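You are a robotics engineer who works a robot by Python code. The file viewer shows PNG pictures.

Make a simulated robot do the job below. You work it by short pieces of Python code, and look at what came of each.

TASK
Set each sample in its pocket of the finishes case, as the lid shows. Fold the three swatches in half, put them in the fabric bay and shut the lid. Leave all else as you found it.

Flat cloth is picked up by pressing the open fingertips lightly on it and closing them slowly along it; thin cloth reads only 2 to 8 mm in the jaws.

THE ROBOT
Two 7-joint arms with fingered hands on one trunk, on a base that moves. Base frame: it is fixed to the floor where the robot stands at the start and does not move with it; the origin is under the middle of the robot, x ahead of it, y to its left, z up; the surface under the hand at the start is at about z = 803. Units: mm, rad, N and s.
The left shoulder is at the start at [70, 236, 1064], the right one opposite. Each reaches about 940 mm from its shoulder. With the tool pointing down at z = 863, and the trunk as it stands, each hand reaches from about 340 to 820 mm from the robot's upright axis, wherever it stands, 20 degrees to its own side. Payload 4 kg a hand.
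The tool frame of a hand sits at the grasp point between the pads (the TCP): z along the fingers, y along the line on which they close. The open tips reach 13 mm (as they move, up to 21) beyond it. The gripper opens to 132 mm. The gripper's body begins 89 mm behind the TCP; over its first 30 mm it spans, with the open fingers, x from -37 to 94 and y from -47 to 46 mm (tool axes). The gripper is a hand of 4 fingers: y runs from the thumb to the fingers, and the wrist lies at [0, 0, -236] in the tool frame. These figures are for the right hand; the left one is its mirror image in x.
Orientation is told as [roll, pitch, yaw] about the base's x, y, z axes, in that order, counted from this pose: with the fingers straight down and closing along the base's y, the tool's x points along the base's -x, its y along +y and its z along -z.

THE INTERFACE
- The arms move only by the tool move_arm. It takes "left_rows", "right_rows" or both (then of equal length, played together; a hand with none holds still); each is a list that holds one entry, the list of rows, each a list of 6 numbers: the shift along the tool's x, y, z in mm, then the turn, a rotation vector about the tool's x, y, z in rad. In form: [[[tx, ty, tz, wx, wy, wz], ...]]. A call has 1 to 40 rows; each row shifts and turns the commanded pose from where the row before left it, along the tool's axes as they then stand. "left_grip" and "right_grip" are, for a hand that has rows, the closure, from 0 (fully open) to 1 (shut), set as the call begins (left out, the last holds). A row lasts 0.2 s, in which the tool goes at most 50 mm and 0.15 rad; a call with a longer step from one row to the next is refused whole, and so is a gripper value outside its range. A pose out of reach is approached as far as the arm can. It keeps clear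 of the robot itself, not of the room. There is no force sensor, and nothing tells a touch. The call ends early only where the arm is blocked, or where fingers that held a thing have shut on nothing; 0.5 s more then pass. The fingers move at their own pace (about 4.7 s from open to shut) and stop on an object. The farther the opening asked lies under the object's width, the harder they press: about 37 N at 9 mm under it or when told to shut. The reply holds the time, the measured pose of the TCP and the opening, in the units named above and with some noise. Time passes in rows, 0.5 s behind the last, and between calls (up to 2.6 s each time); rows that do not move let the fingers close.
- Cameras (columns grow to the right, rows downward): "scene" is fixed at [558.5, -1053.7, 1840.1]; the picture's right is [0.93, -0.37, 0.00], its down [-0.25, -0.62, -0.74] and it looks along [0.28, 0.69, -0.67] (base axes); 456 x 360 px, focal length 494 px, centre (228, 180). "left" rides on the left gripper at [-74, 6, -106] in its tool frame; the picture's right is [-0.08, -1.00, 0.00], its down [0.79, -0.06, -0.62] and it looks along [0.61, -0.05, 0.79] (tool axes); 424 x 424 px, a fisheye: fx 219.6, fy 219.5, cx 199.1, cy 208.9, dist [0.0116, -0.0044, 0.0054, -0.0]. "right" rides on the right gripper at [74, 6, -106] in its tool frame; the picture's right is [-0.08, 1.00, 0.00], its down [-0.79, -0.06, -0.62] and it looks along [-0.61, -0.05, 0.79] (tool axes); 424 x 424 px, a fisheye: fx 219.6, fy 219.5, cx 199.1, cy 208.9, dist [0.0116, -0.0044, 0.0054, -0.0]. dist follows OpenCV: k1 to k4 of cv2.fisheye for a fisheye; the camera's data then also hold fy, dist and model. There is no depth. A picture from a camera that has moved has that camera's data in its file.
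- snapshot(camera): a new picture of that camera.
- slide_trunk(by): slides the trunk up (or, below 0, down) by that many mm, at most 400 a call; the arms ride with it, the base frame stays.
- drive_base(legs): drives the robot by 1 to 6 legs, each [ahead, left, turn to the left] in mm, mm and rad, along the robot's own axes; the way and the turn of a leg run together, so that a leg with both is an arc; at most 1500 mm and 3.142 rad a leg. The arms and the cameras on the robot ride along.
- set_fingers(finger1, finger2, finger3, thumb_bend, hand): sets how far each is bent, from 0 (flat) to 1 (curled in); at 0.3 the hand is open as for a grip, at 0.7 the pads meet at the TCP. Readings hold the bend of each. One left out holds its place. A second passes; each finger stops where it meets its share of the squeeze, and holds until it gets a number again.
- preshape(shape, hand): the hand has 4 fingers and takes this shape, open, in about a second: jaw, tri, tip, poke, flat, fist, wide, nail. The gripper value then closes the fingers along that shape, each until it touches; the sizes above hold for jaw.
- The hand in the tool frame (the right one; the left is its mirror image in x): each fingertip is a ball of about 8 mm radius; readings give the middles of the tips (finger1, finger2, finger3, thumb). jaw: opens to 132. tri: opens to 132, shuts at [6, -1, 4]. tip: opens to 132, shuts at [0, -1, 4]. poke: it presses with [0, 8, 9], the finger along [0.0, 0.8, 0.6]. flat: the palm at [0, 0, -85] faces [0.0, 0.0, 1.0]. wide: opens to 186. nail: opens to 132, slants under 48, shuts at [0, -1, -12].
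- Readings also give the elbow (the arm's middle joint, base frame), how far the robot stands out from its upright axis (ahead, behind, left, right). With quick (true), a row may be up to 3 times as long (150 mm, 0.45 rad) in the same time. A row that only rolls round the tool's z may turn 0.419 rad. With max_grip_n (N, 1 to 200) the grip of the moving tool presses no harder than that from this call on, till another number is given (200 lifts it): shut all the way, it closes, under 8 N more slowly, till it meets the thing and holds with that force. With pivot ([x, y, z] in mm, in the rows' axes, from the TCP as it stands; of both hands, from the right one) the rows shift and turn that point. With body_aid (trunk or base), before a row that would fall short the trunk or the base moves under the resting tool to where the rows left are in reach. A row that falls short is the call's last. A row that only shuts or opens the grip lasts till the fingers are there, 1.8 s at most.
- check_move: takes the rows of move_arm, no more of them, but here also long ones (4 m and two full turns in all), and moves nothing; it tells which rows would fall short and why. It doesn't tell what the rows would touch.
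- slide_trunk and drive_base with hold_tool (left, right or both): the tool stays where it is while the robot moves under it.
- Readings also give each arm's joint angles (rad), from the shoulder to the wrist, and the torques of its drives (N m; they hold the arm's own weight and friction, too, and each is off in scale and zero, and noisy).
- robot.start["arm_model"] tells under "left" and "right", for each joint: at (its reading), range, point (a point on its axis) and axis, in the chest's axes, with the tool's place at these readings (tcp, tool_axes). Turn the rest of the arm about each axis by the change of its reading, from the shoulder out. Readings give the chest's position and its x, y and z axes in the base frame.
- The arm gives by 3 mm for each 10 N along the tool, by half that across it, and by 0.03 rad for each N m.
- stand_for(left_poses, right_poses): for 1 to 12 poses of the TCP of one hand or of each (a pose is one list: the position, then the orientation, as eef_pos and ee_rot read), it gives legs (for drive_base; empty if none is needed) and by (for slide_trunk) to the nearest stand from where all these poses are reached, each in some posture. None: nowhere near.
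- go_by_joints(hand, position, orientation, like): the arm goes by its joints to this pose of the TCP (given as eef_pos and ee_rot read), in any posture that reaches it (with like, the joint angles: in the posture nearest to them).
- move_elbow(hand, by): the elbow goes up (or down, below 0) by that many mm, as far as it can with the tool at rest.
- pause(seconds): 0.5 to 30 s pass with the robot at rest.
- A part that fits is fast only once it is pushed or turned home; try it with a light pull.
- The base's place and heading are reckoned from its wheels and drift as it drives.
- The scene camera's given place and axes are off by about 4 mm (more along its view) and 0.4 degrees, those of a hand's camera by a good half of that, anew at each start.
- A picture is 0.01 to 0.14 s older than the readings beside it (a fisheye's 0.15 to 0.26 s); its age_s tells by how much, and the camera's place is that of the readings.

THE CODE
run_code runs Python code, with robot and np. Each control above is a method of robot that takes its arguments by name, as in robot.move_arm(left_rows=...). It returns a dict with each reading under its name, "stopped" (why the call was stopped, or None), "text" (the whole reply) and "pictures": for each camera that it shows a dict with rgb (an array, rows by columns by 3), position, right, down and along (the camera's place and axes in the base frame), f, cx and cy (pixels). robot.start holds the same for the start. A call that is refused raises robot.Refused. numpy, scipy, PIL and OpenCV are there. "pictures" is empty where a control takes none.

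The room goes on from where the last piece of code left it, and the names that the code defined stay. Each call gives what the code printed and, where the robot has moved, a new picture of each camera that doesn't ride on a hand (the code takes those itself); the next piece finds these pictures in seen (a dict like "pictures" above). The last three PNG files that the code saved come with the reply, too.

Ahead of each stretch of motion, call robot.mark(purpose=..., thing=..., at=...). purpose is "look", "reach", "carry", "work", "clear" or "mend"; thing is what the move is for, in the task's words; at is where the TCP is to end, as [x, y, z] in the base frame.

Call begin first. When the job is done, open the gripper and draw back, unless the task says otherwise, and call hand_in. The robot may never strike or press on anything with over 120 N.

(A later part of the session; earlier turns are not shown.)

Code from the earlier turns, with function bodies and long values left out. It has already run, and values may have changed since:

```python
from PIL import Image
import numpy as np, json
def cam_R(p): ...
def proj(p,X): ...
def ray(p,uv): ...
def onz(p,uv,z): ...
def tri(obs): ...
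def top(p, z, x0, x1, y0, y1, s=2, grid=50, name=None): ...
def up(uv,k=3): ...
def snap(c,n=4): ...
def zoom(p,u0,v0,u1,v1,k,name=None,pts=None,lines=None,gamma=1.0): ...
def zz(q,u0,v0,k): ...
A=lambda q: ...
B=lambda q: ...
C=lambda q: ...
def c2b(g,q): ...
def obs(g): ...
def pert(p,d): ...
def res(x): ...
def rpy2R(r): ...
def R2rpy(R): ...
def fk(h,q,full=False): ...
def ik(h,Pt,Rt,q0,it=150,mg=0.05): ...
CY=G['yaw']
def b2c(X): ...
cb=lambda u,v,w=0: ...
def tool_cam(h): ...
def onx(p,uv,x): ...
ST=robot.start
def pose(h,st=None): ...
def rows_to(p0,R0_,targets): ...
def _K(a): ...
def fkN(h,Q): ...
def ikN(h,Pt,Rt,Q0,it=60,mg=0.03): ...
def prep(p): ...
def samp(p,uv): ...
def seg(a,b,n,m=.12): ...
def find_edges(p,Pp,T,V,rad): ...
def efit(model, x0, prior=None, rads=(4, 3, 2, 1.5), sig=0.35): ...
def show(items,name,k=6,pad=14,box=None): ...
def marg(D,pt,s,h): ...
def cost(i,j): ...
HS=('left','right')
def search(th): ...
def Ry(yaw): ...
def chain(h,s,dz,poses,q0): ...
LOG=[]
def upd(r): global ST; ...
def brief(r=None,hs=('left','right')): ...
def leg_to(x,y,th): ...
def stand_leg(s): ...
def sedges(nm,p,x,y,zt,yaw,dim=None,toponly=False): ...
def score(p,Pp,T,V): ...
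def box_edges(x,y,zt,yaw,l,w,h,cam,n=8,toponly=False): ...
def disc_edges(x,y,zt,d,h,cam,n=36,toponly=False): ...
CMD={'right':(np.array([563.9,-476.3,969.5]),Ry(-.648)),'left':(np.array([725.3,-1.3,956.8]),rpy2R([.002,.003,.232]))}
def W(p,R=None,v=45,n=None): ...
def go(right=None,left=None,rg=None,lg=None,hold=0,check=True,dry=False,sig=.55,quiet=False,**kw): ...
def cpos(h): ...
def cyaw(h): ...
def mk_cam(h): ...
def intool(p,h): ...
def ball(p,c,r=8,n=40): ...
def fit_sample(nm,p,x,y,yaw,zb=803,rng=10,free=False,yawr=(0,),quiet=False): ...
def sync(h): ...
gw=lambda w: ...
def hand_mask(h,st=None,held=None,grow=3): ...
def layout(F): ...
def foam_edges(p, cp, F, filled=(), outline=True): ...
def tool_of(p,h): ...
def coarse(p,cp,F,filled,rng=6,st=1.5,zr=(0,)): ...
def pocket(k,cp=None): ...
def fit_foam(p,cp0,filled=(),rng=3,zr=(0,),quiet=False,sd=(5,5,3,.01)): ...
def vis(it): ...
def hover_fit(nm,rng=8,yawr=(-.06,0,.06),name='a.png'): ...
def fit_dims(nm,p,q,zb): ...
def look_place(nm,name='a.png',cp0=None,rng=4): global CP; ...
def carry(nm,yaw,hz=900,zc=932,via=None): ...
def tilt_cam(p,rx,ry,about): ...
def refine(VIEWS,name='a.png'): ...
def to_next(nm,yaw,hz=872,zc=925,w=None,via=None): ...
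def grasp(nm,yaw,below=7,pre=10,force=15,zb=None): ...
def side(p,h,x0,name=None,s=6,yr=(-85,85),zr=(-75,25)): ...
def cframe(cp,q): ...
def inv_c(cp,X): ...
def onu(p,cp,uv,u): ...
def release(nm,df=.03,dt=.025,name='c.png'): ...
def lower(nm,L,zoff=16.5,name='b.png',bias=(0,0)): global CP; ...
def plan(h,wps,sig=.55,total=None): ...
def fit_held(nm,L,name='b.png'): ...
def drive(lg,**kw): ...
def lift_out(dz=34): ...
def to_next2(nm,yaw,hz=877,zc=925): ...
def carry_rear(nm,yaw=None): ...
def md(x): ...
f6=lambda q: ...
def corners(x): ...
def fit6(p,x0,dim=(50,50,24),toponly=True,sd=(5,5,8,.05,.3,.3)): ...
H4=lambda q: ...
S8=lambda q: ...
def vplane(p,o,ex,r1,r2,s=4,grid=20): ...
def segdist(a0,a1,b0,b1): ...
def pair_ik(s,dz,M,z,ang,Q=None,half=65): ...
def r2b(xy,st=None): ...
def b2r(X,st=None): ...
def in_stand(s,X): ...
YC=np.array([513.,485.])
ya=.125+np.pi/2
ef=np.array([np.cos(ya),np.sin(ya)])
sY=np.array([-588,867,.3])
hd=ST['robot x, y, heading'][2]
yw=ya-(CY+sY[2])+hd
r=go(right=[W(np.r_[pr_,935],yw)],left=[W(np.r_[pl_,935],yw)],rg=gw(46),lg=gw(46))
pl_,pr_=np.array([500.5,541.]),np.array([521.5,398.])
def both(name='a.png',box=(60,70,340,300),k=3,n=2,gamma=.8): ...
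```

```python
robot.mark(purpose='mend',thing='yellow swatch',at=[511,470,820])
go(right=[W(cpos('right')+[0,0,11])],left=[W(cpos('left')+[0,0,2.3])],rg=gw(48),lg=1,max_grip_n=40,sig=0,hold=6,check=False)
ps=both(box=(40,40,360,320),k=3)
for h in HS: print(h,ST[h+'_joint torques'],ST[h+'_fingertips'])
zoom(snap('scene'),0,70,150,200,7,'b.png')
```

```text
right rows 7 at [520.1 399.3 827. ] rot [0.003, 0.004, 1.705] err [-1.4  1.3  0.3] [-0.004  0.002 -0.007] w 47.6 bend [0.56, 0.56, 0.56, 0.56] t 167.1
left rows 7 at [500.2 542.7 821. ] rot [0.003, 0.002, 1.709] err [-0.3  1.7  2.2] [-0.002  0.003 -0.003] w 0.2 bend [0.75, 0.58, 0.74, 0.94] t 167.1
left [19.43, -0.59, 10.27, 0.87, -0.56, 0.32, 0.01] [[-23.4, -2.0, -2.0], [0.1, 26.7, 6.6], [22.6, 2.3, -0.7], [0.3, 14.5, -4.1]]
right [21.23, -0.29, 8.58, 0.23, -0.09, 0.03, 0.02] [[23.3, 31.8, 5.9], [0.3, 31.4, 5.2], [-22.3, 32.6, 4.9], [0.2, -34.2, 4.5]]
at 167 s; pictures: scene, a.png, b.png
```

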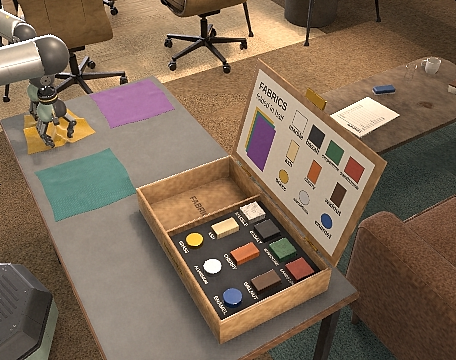

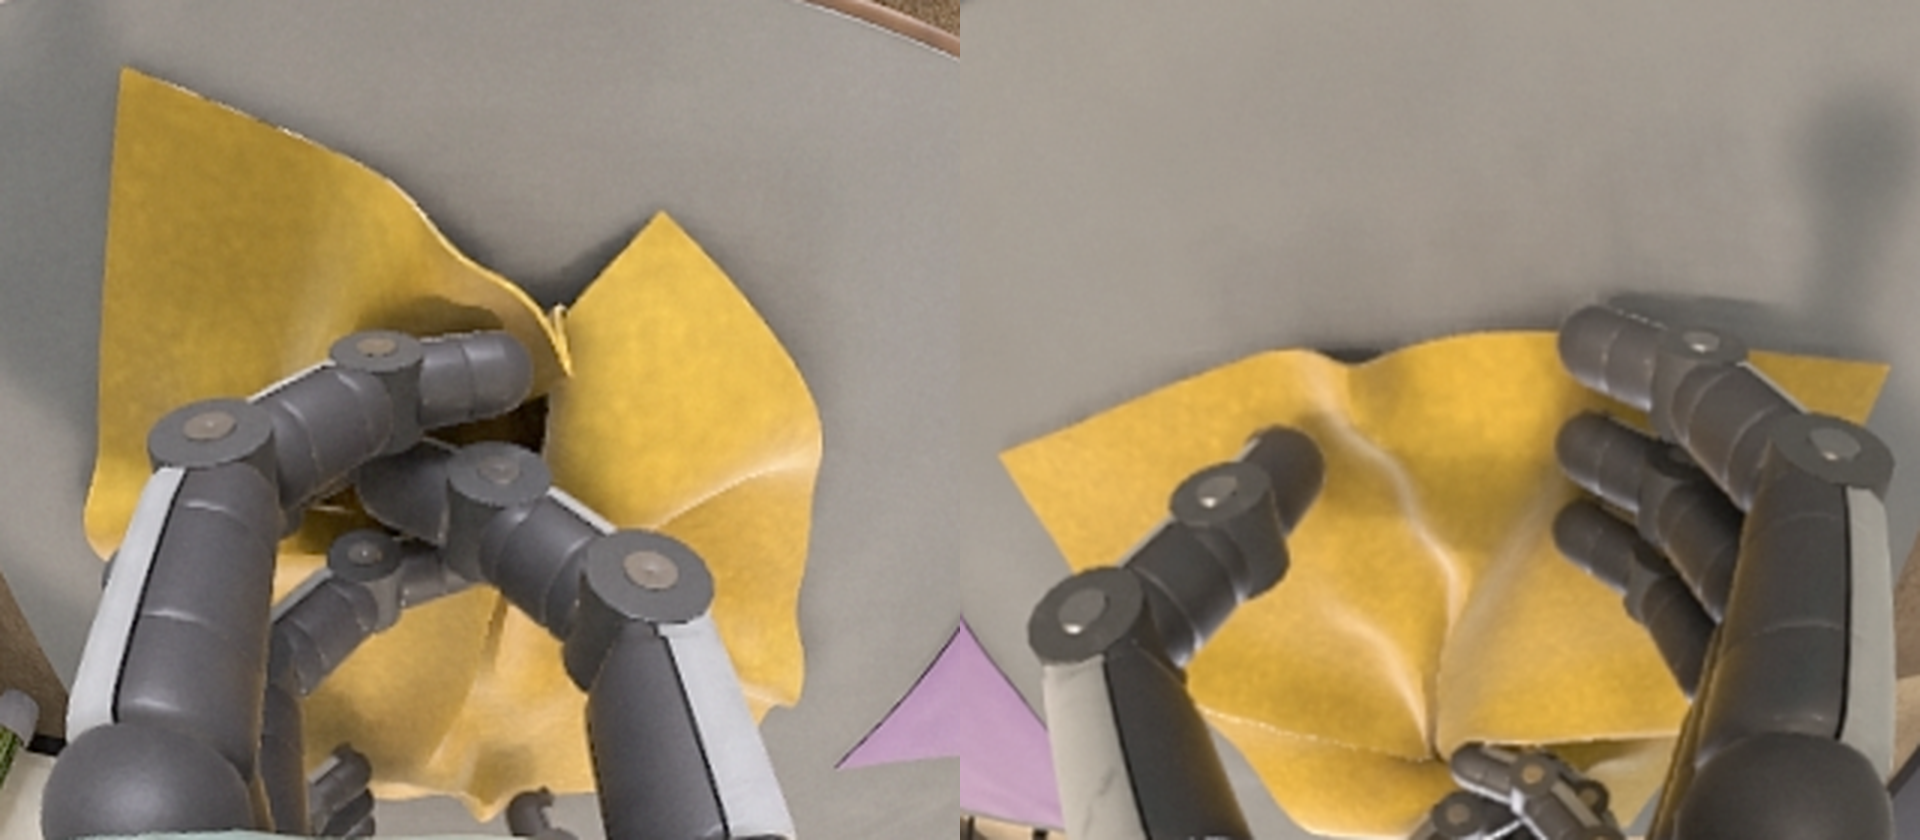

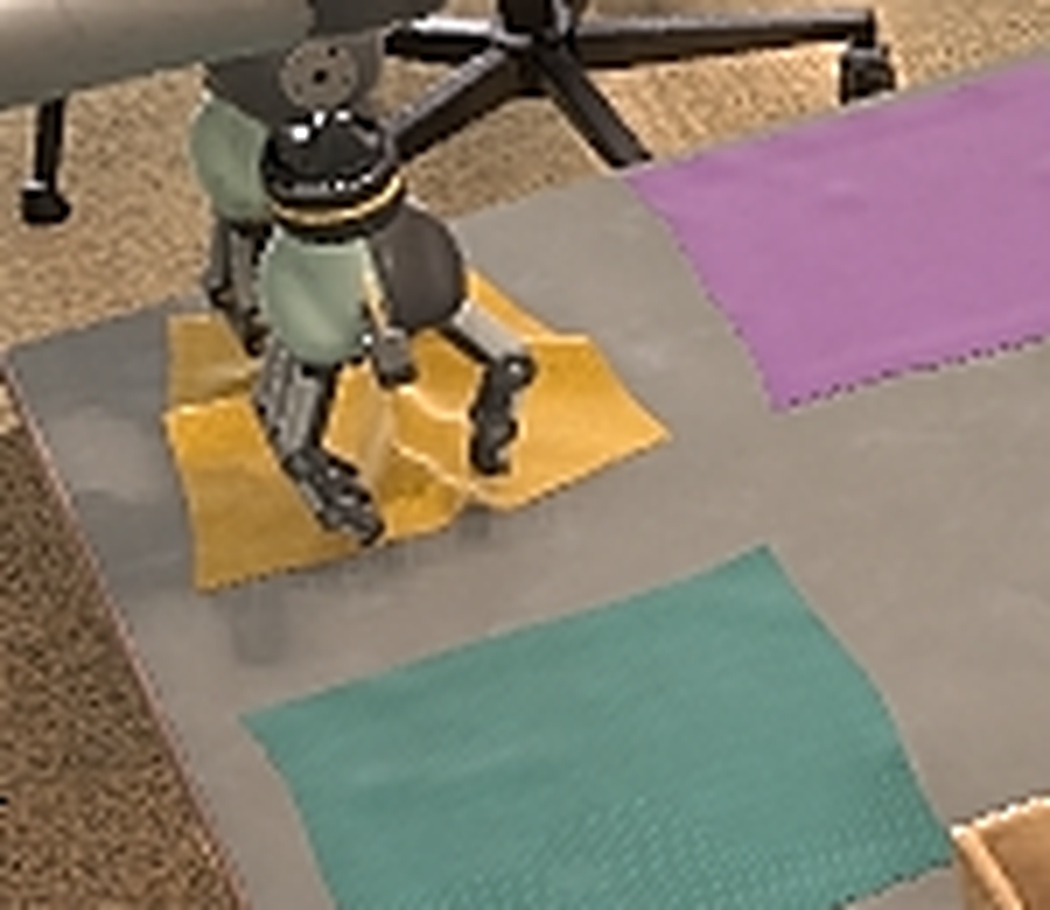

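```python
robot.mark(purpose='work',thing='yellow swatch',at=[500,542,845])
go(left=[W(cpos('left')+[0,0,27],v=8)],check=False)
ps=both(box=(40,40,360,320),k=3)
for h in HS: print(h,ST[h+'_joint torques'],ST[h+'_fingertips'])
zoom(snap('scene'),0,70,150,200,7,'b.png')
```

```text
left rows 5 at [499.6 542.1 846.4] rot [0.005, 0.0, 1.709] err [-0.9  1.1  0.6] [-0.001  0.005 -0.003] w 0.4 bend [0.76, 0.58, 0.75, 0.96] t 168.9
left [22.05, -1.44, 12.87, 0.47, -0.43, -0.13, 0.02] [[-23.4, -2.0, -2.0], [-0.1, 28.6, 5.9], [22.5, 0.2, -1.8], [-0.1, 15.0, -5.5]]
right [21.32, -0.23, 8.59, -0.03, -0.08, 0.04, -0.05] [[23.3, 31.8, 5.9], [0.3, 31.4, 5.2], [-22.3, 32.6, 4.9], [0.2, -34.2, 4.5]]
at 169 s; pictures: scene, a.png, b.png
```

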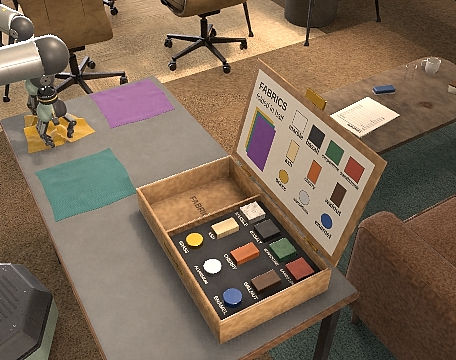

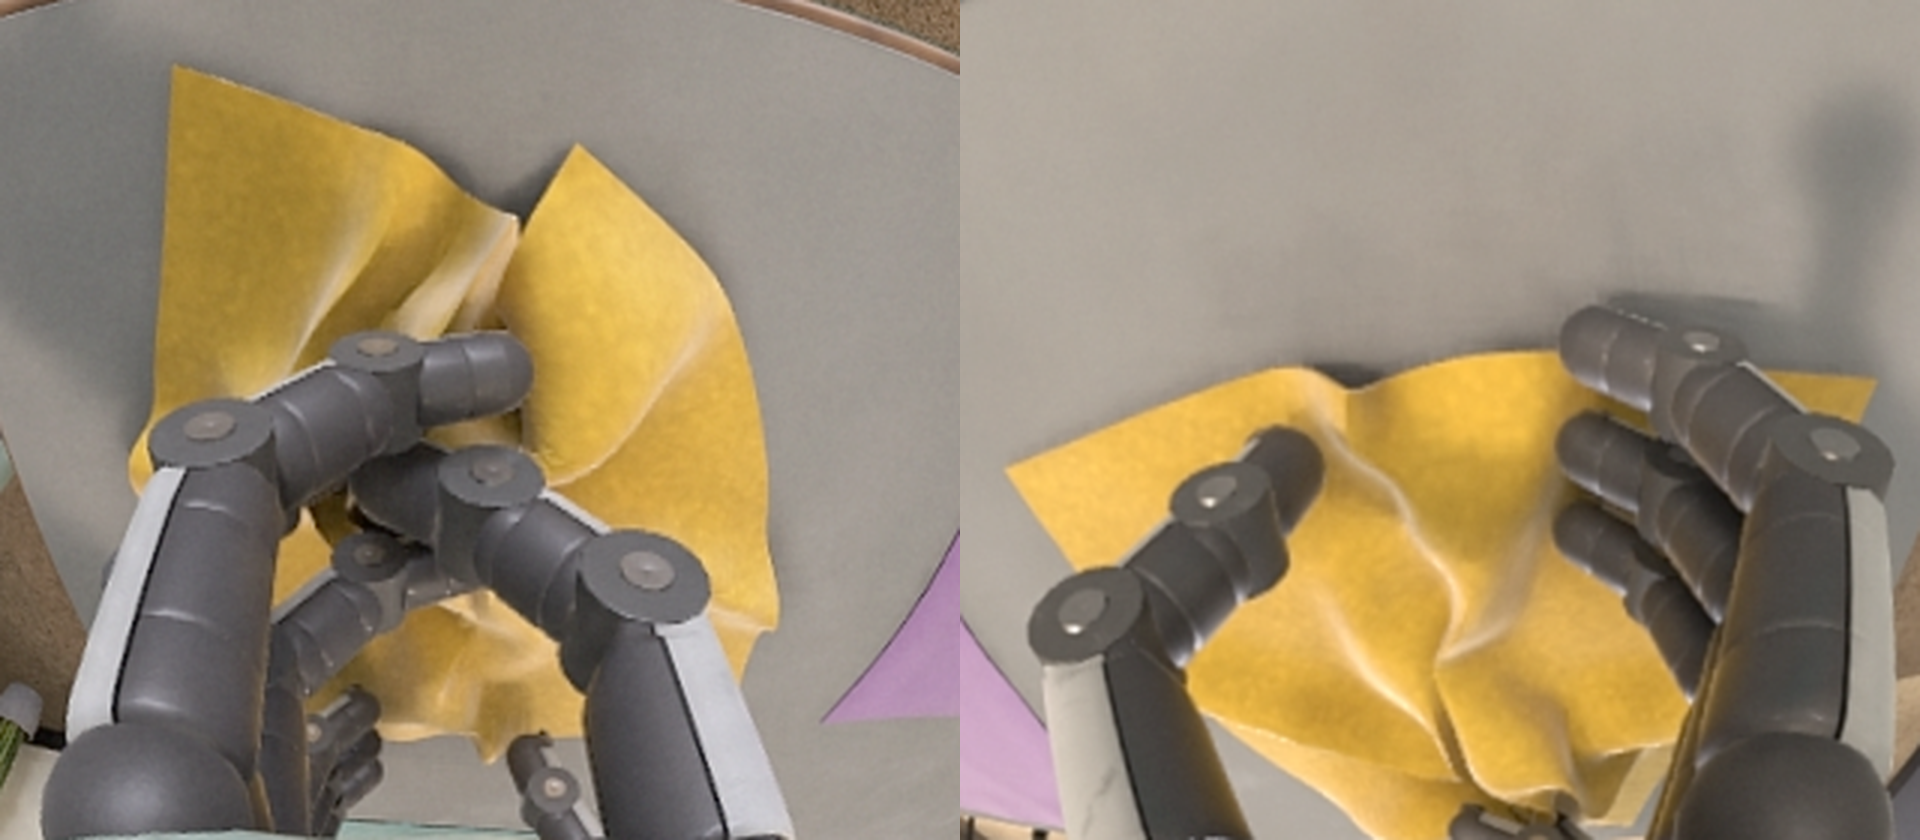

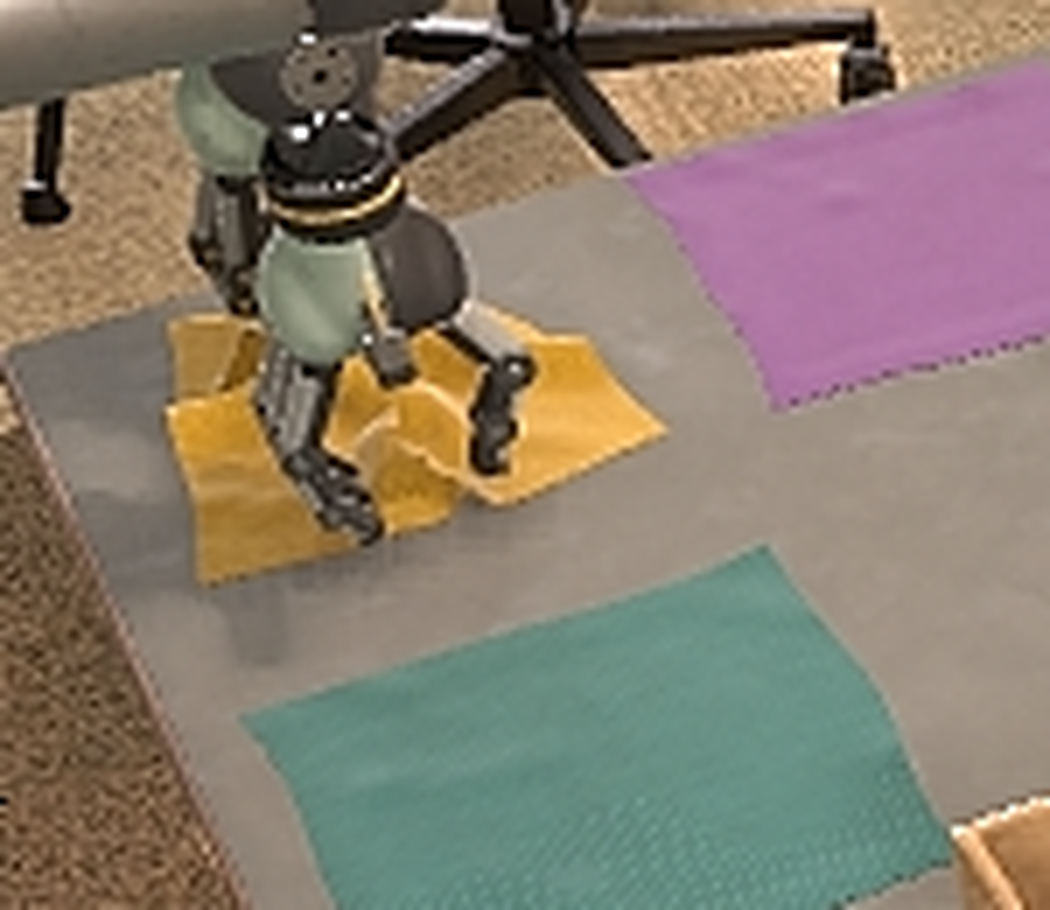

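```python
ps=[snap(h,6) for h in HS]
zoom(ps[0],120,130,260,260,8,'a.png',gamma=.45); zoom(ps[1],130,230,290,335,8,'b.png',gamma=.6)
Image.fromarray(np.concatenate([np.array(top(p,808,350,680,320,660,2.2)) for p in ps],1)).save('c.png')
```

```text
at 169 s; pictures: a.png, b.png, c.png
```

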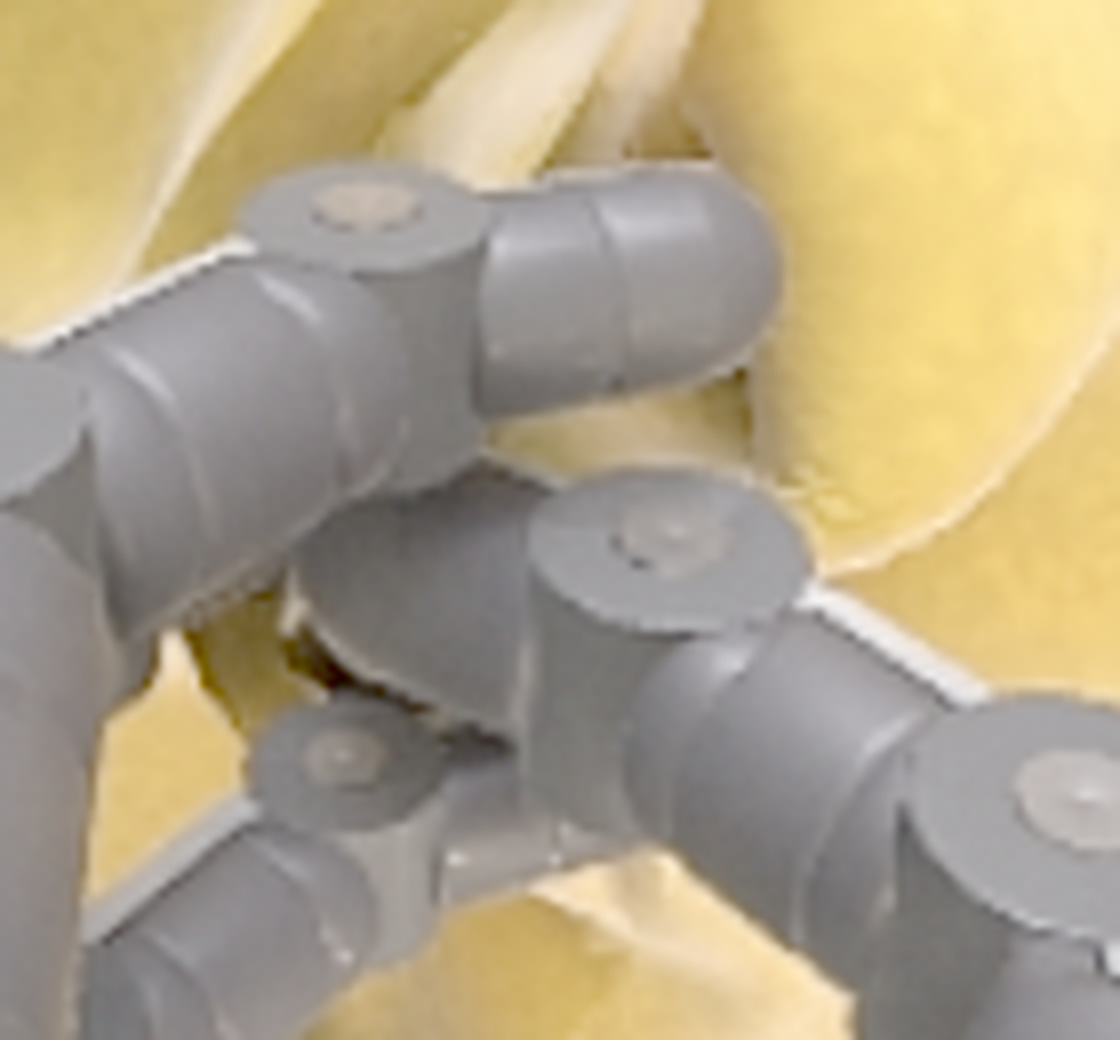

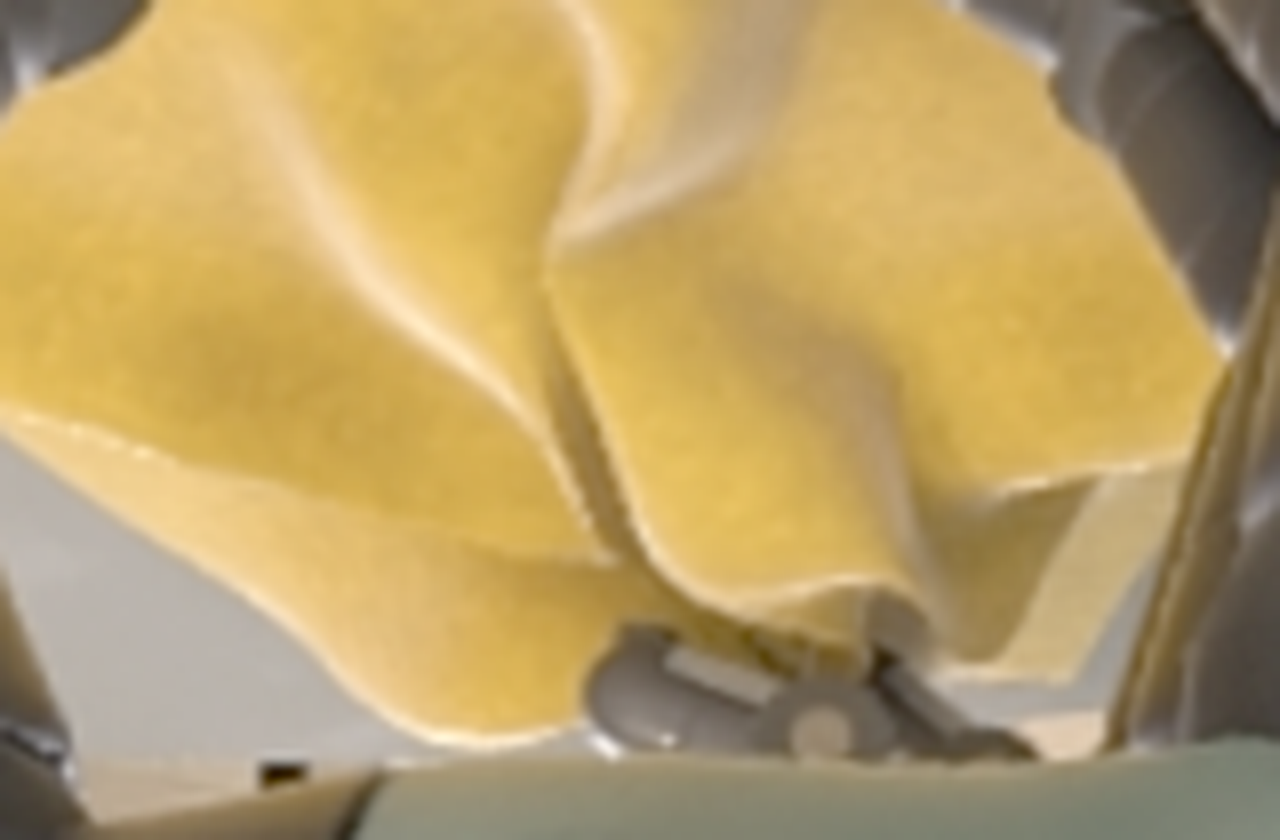

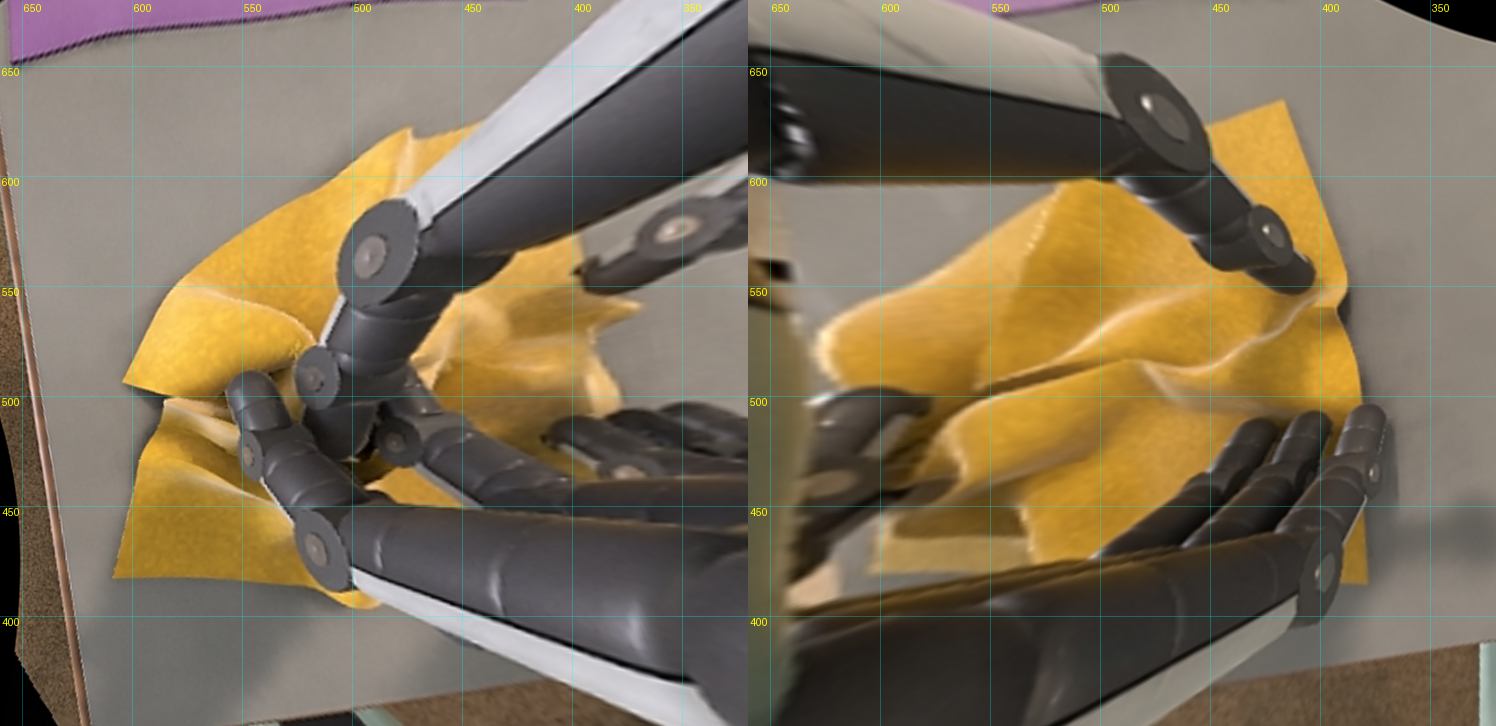

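```python
robot.mark(purpose='mend',thing='yellow swatch',at=[498,565,880])
upd(robot.set_fingers(finger1=.62,finger2=.58,finger3=.62,thumb_bend=.62,hand='left')); print(ST['left_bend'],ST['left_fingertips'])
go(left=[W((497,562,885),v=25)],check=False)
ps=both(box=(40,20,360,300),k=3,n=4); print(ST['left_bend'],ST['left_fingertips'])
Image.fromarray(np.concatenate([np.array(top(p,808,350,680,320,660,2.2)) for p in ps],1)).save('c.png')
zoom(snap('scene'),0,70,150,200,7,'b.png')
```

```text
[0.63, 0.57, 0.62, 0.63] [[-23.8, 20.9, 5.2], [0.0, 29.5, 5.5], [23.6, 20.8, 4.1], [0.4, -18.0, 1.5]]
left rows 4 at [496.1 562.9 885. ] rot [0.003, 0.0, 1.709] err [-0.9  0.9  0. ] [-0.     0.003 -0.003] w 34.2 bend [0.62, 0.57, 0.62, 0.62] t 171.4
[0.62, 0.57, 0.62, 0.62] [[-23.8, 20.9, 5.2], [0.0, 29.5, 5.5], [23.6, 20.8, 4.1], [0.2, -22.6, 4.4]]
at 171 s; pictures: scene, a.png, c.png, b.png
```

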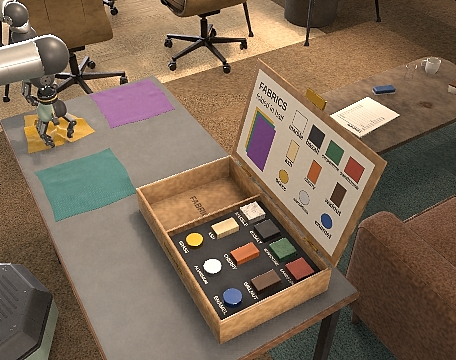

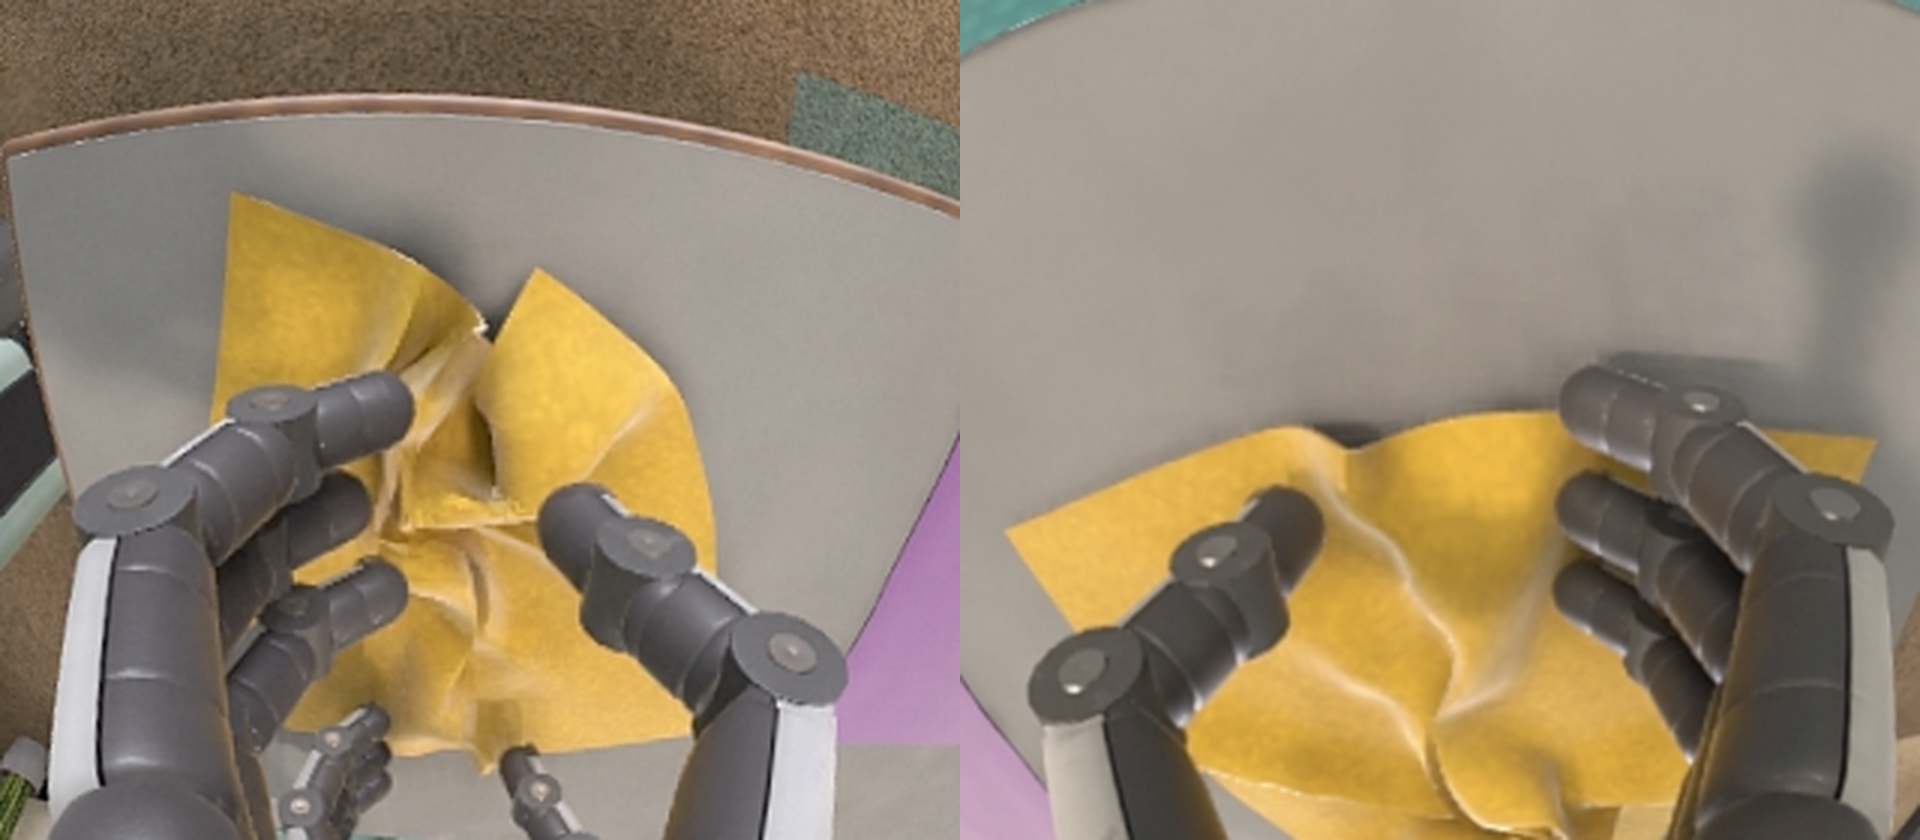

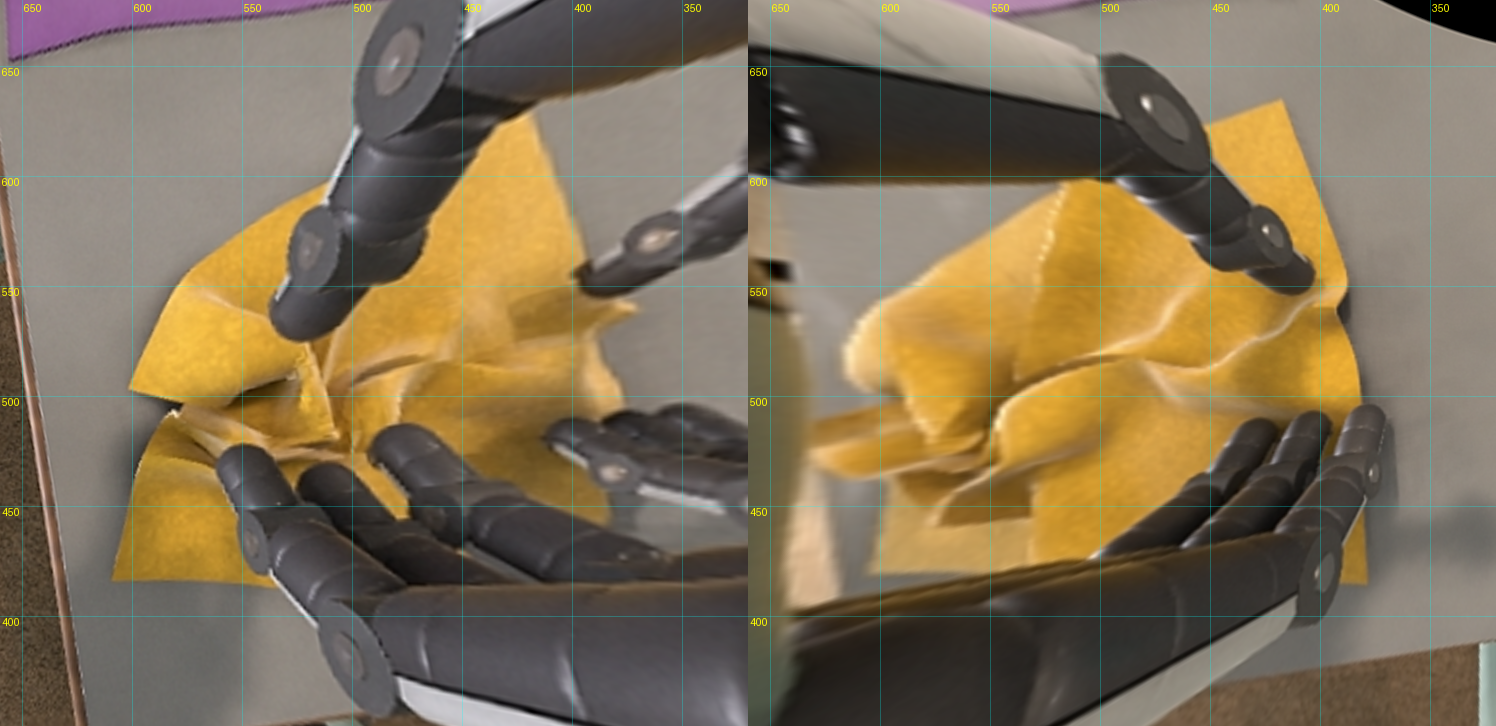

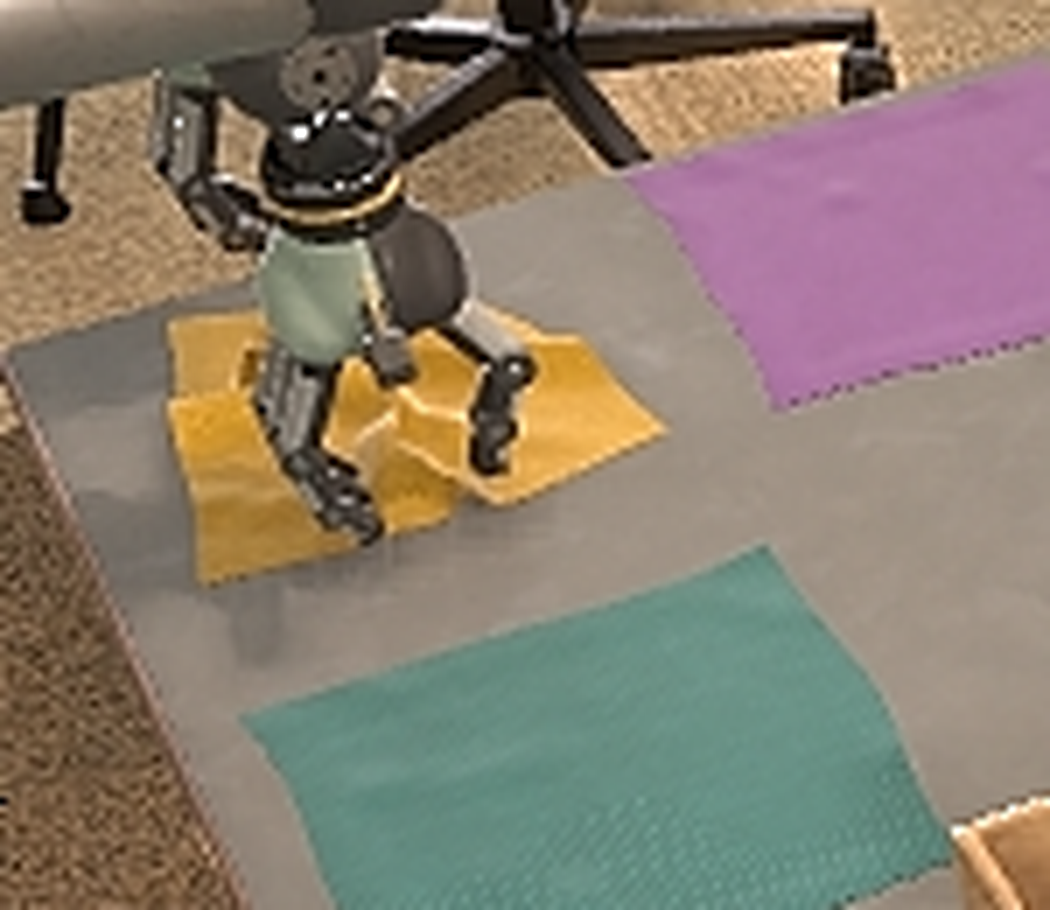

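```python
go(left=[W((489,574,838),v=25),W((489,574,816.5),v=8)],lg=gw(45),check=False)
go(left=[W((503,580,816.5),n=13)],lg=0,hold=1,check=False,sig=.3)
go(left=[W((510,575,880),v=30)],check=False)
ps=both(box=(40,20,360,300),k=3,n=4); print(ST['left_bend'])
Image.fromarray(np.concatenate([np.array(top(p,808,330,680,320,660,2.2)) for p in ps],1)).save('c.png')
```

```text
left rows 6 at [488.  574.8 820.1] rot [0.003, 0.003, 1.707] err [-1.   0.8  3.6] [-0.003  0.003 -0.005] w 45.6 bend [0.57, 0.56, 0.56, 0.56] t 172.9
left rows 15 at [500.7 580.2 817.8] rot [0.009, 0.002, 1.71] err [-2.3  0.2  1.3] [-0.003  0.009 -0.002] w 131.8 bend [0.3, 0.3, 0.3, 0.25] t 177.6
left rows 4 at [508.7 576.6 880. ] rot [0.003, 0.0, 1.709] err [-1.3  1.6  0. ] [-0.     0.003 -0.003] w 131.6 bend [0.3, 0.3, 0.3, 0.3] t 178.8
[0.3, 0.3, 0.3, 0.3]
at 179 s; pictures: scene, a.png, c.png
```

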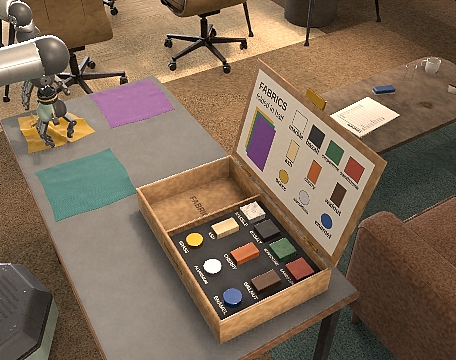

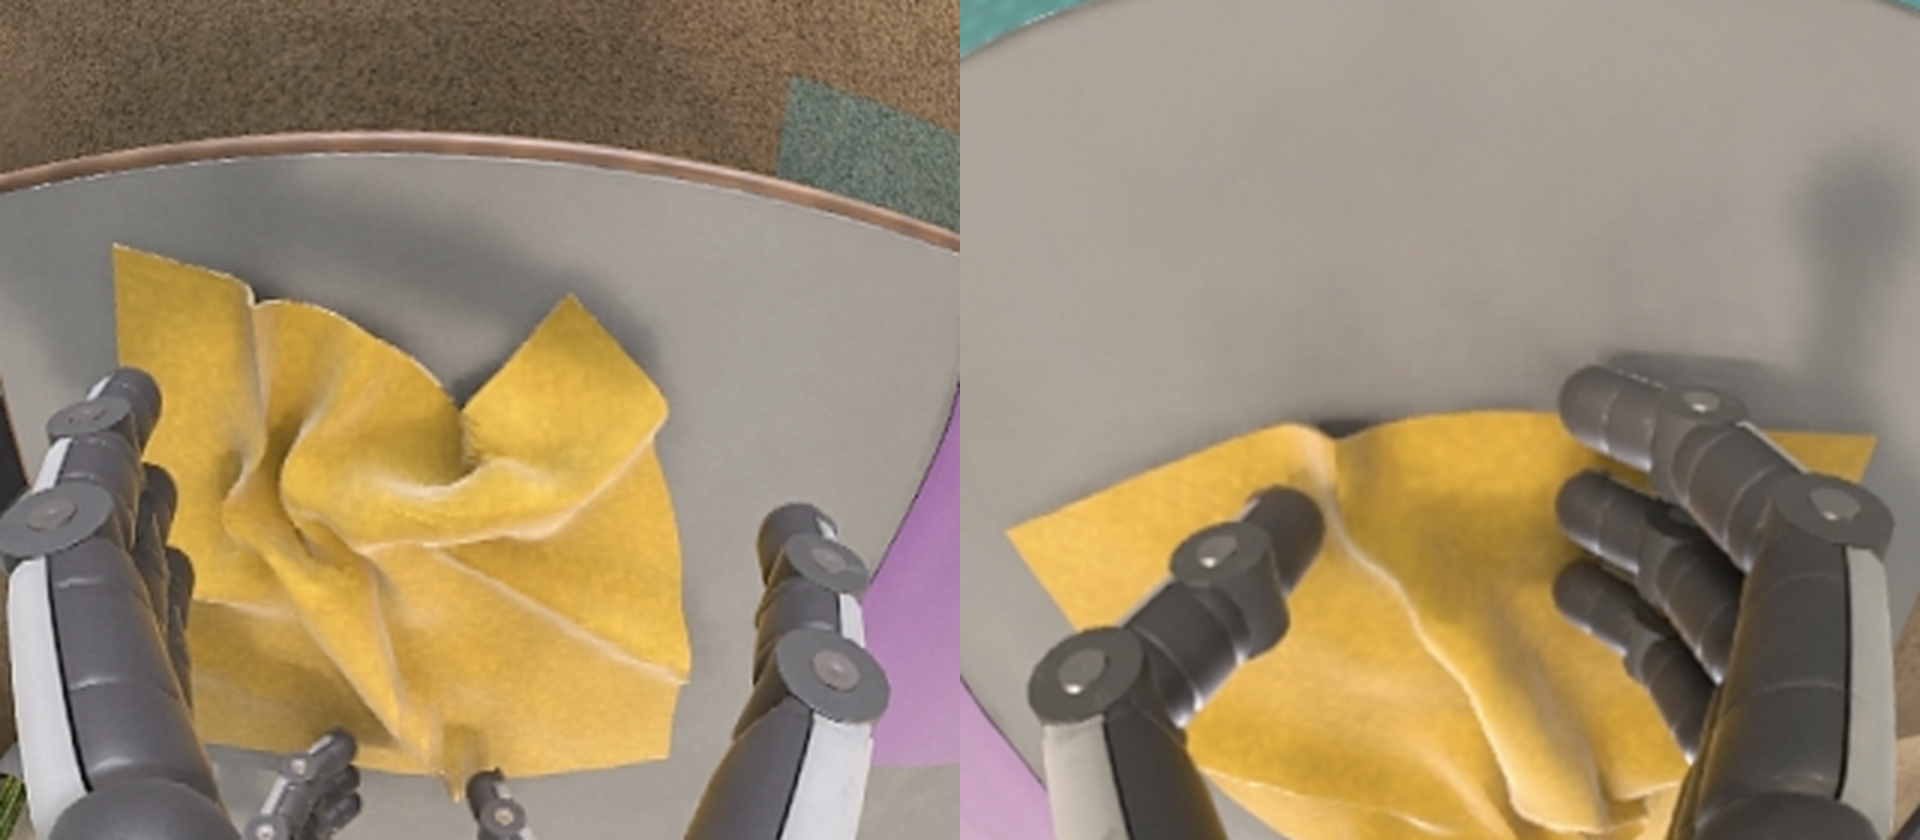

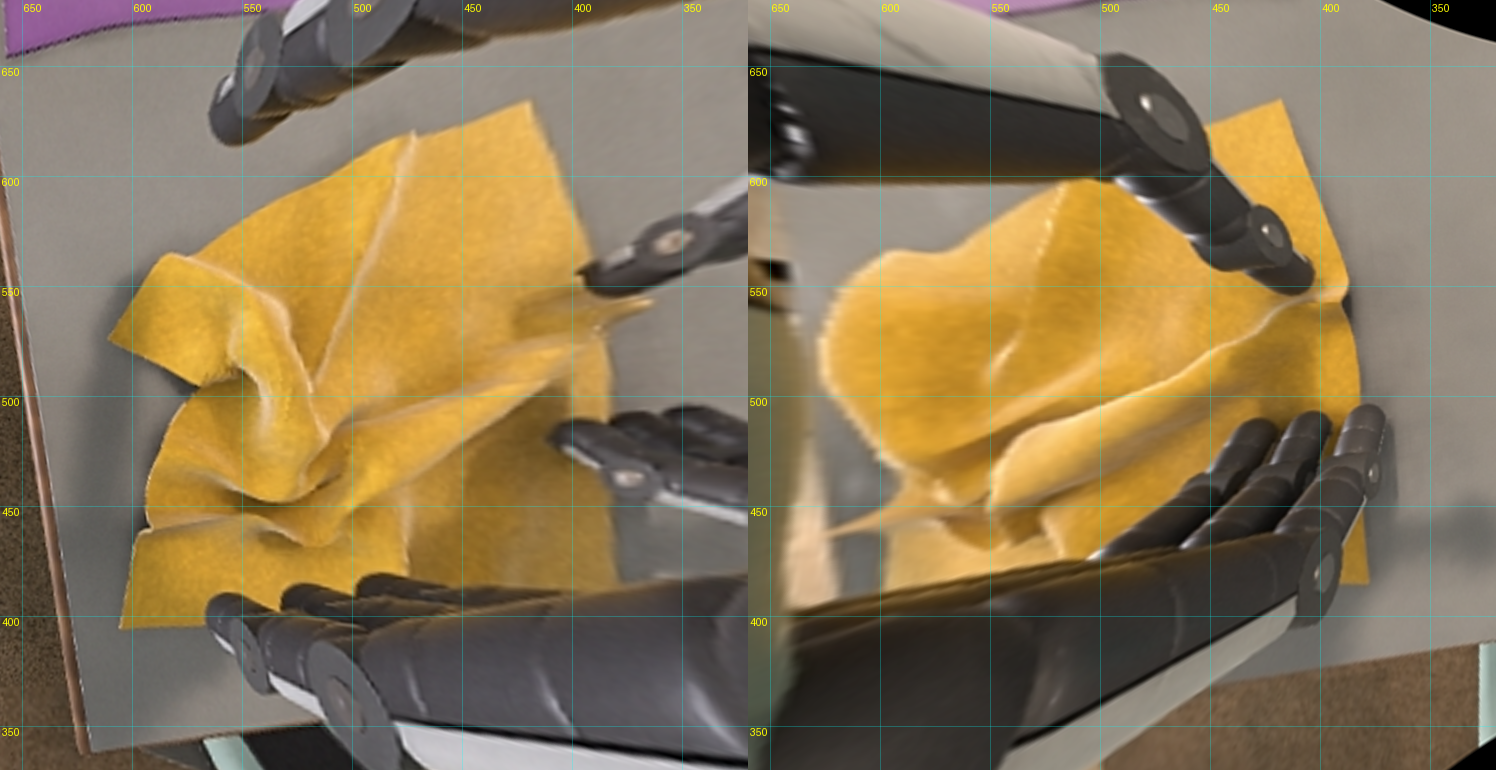

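```python
pl=snap('left',8); zoom(pl,70,90,280,260,7,'a.png',gamma=1.3)
zoom(snap('scene',8),10,100,110,175,12,'b.png')
```

```text
at 179 s; pictures: a.png, b.png
```

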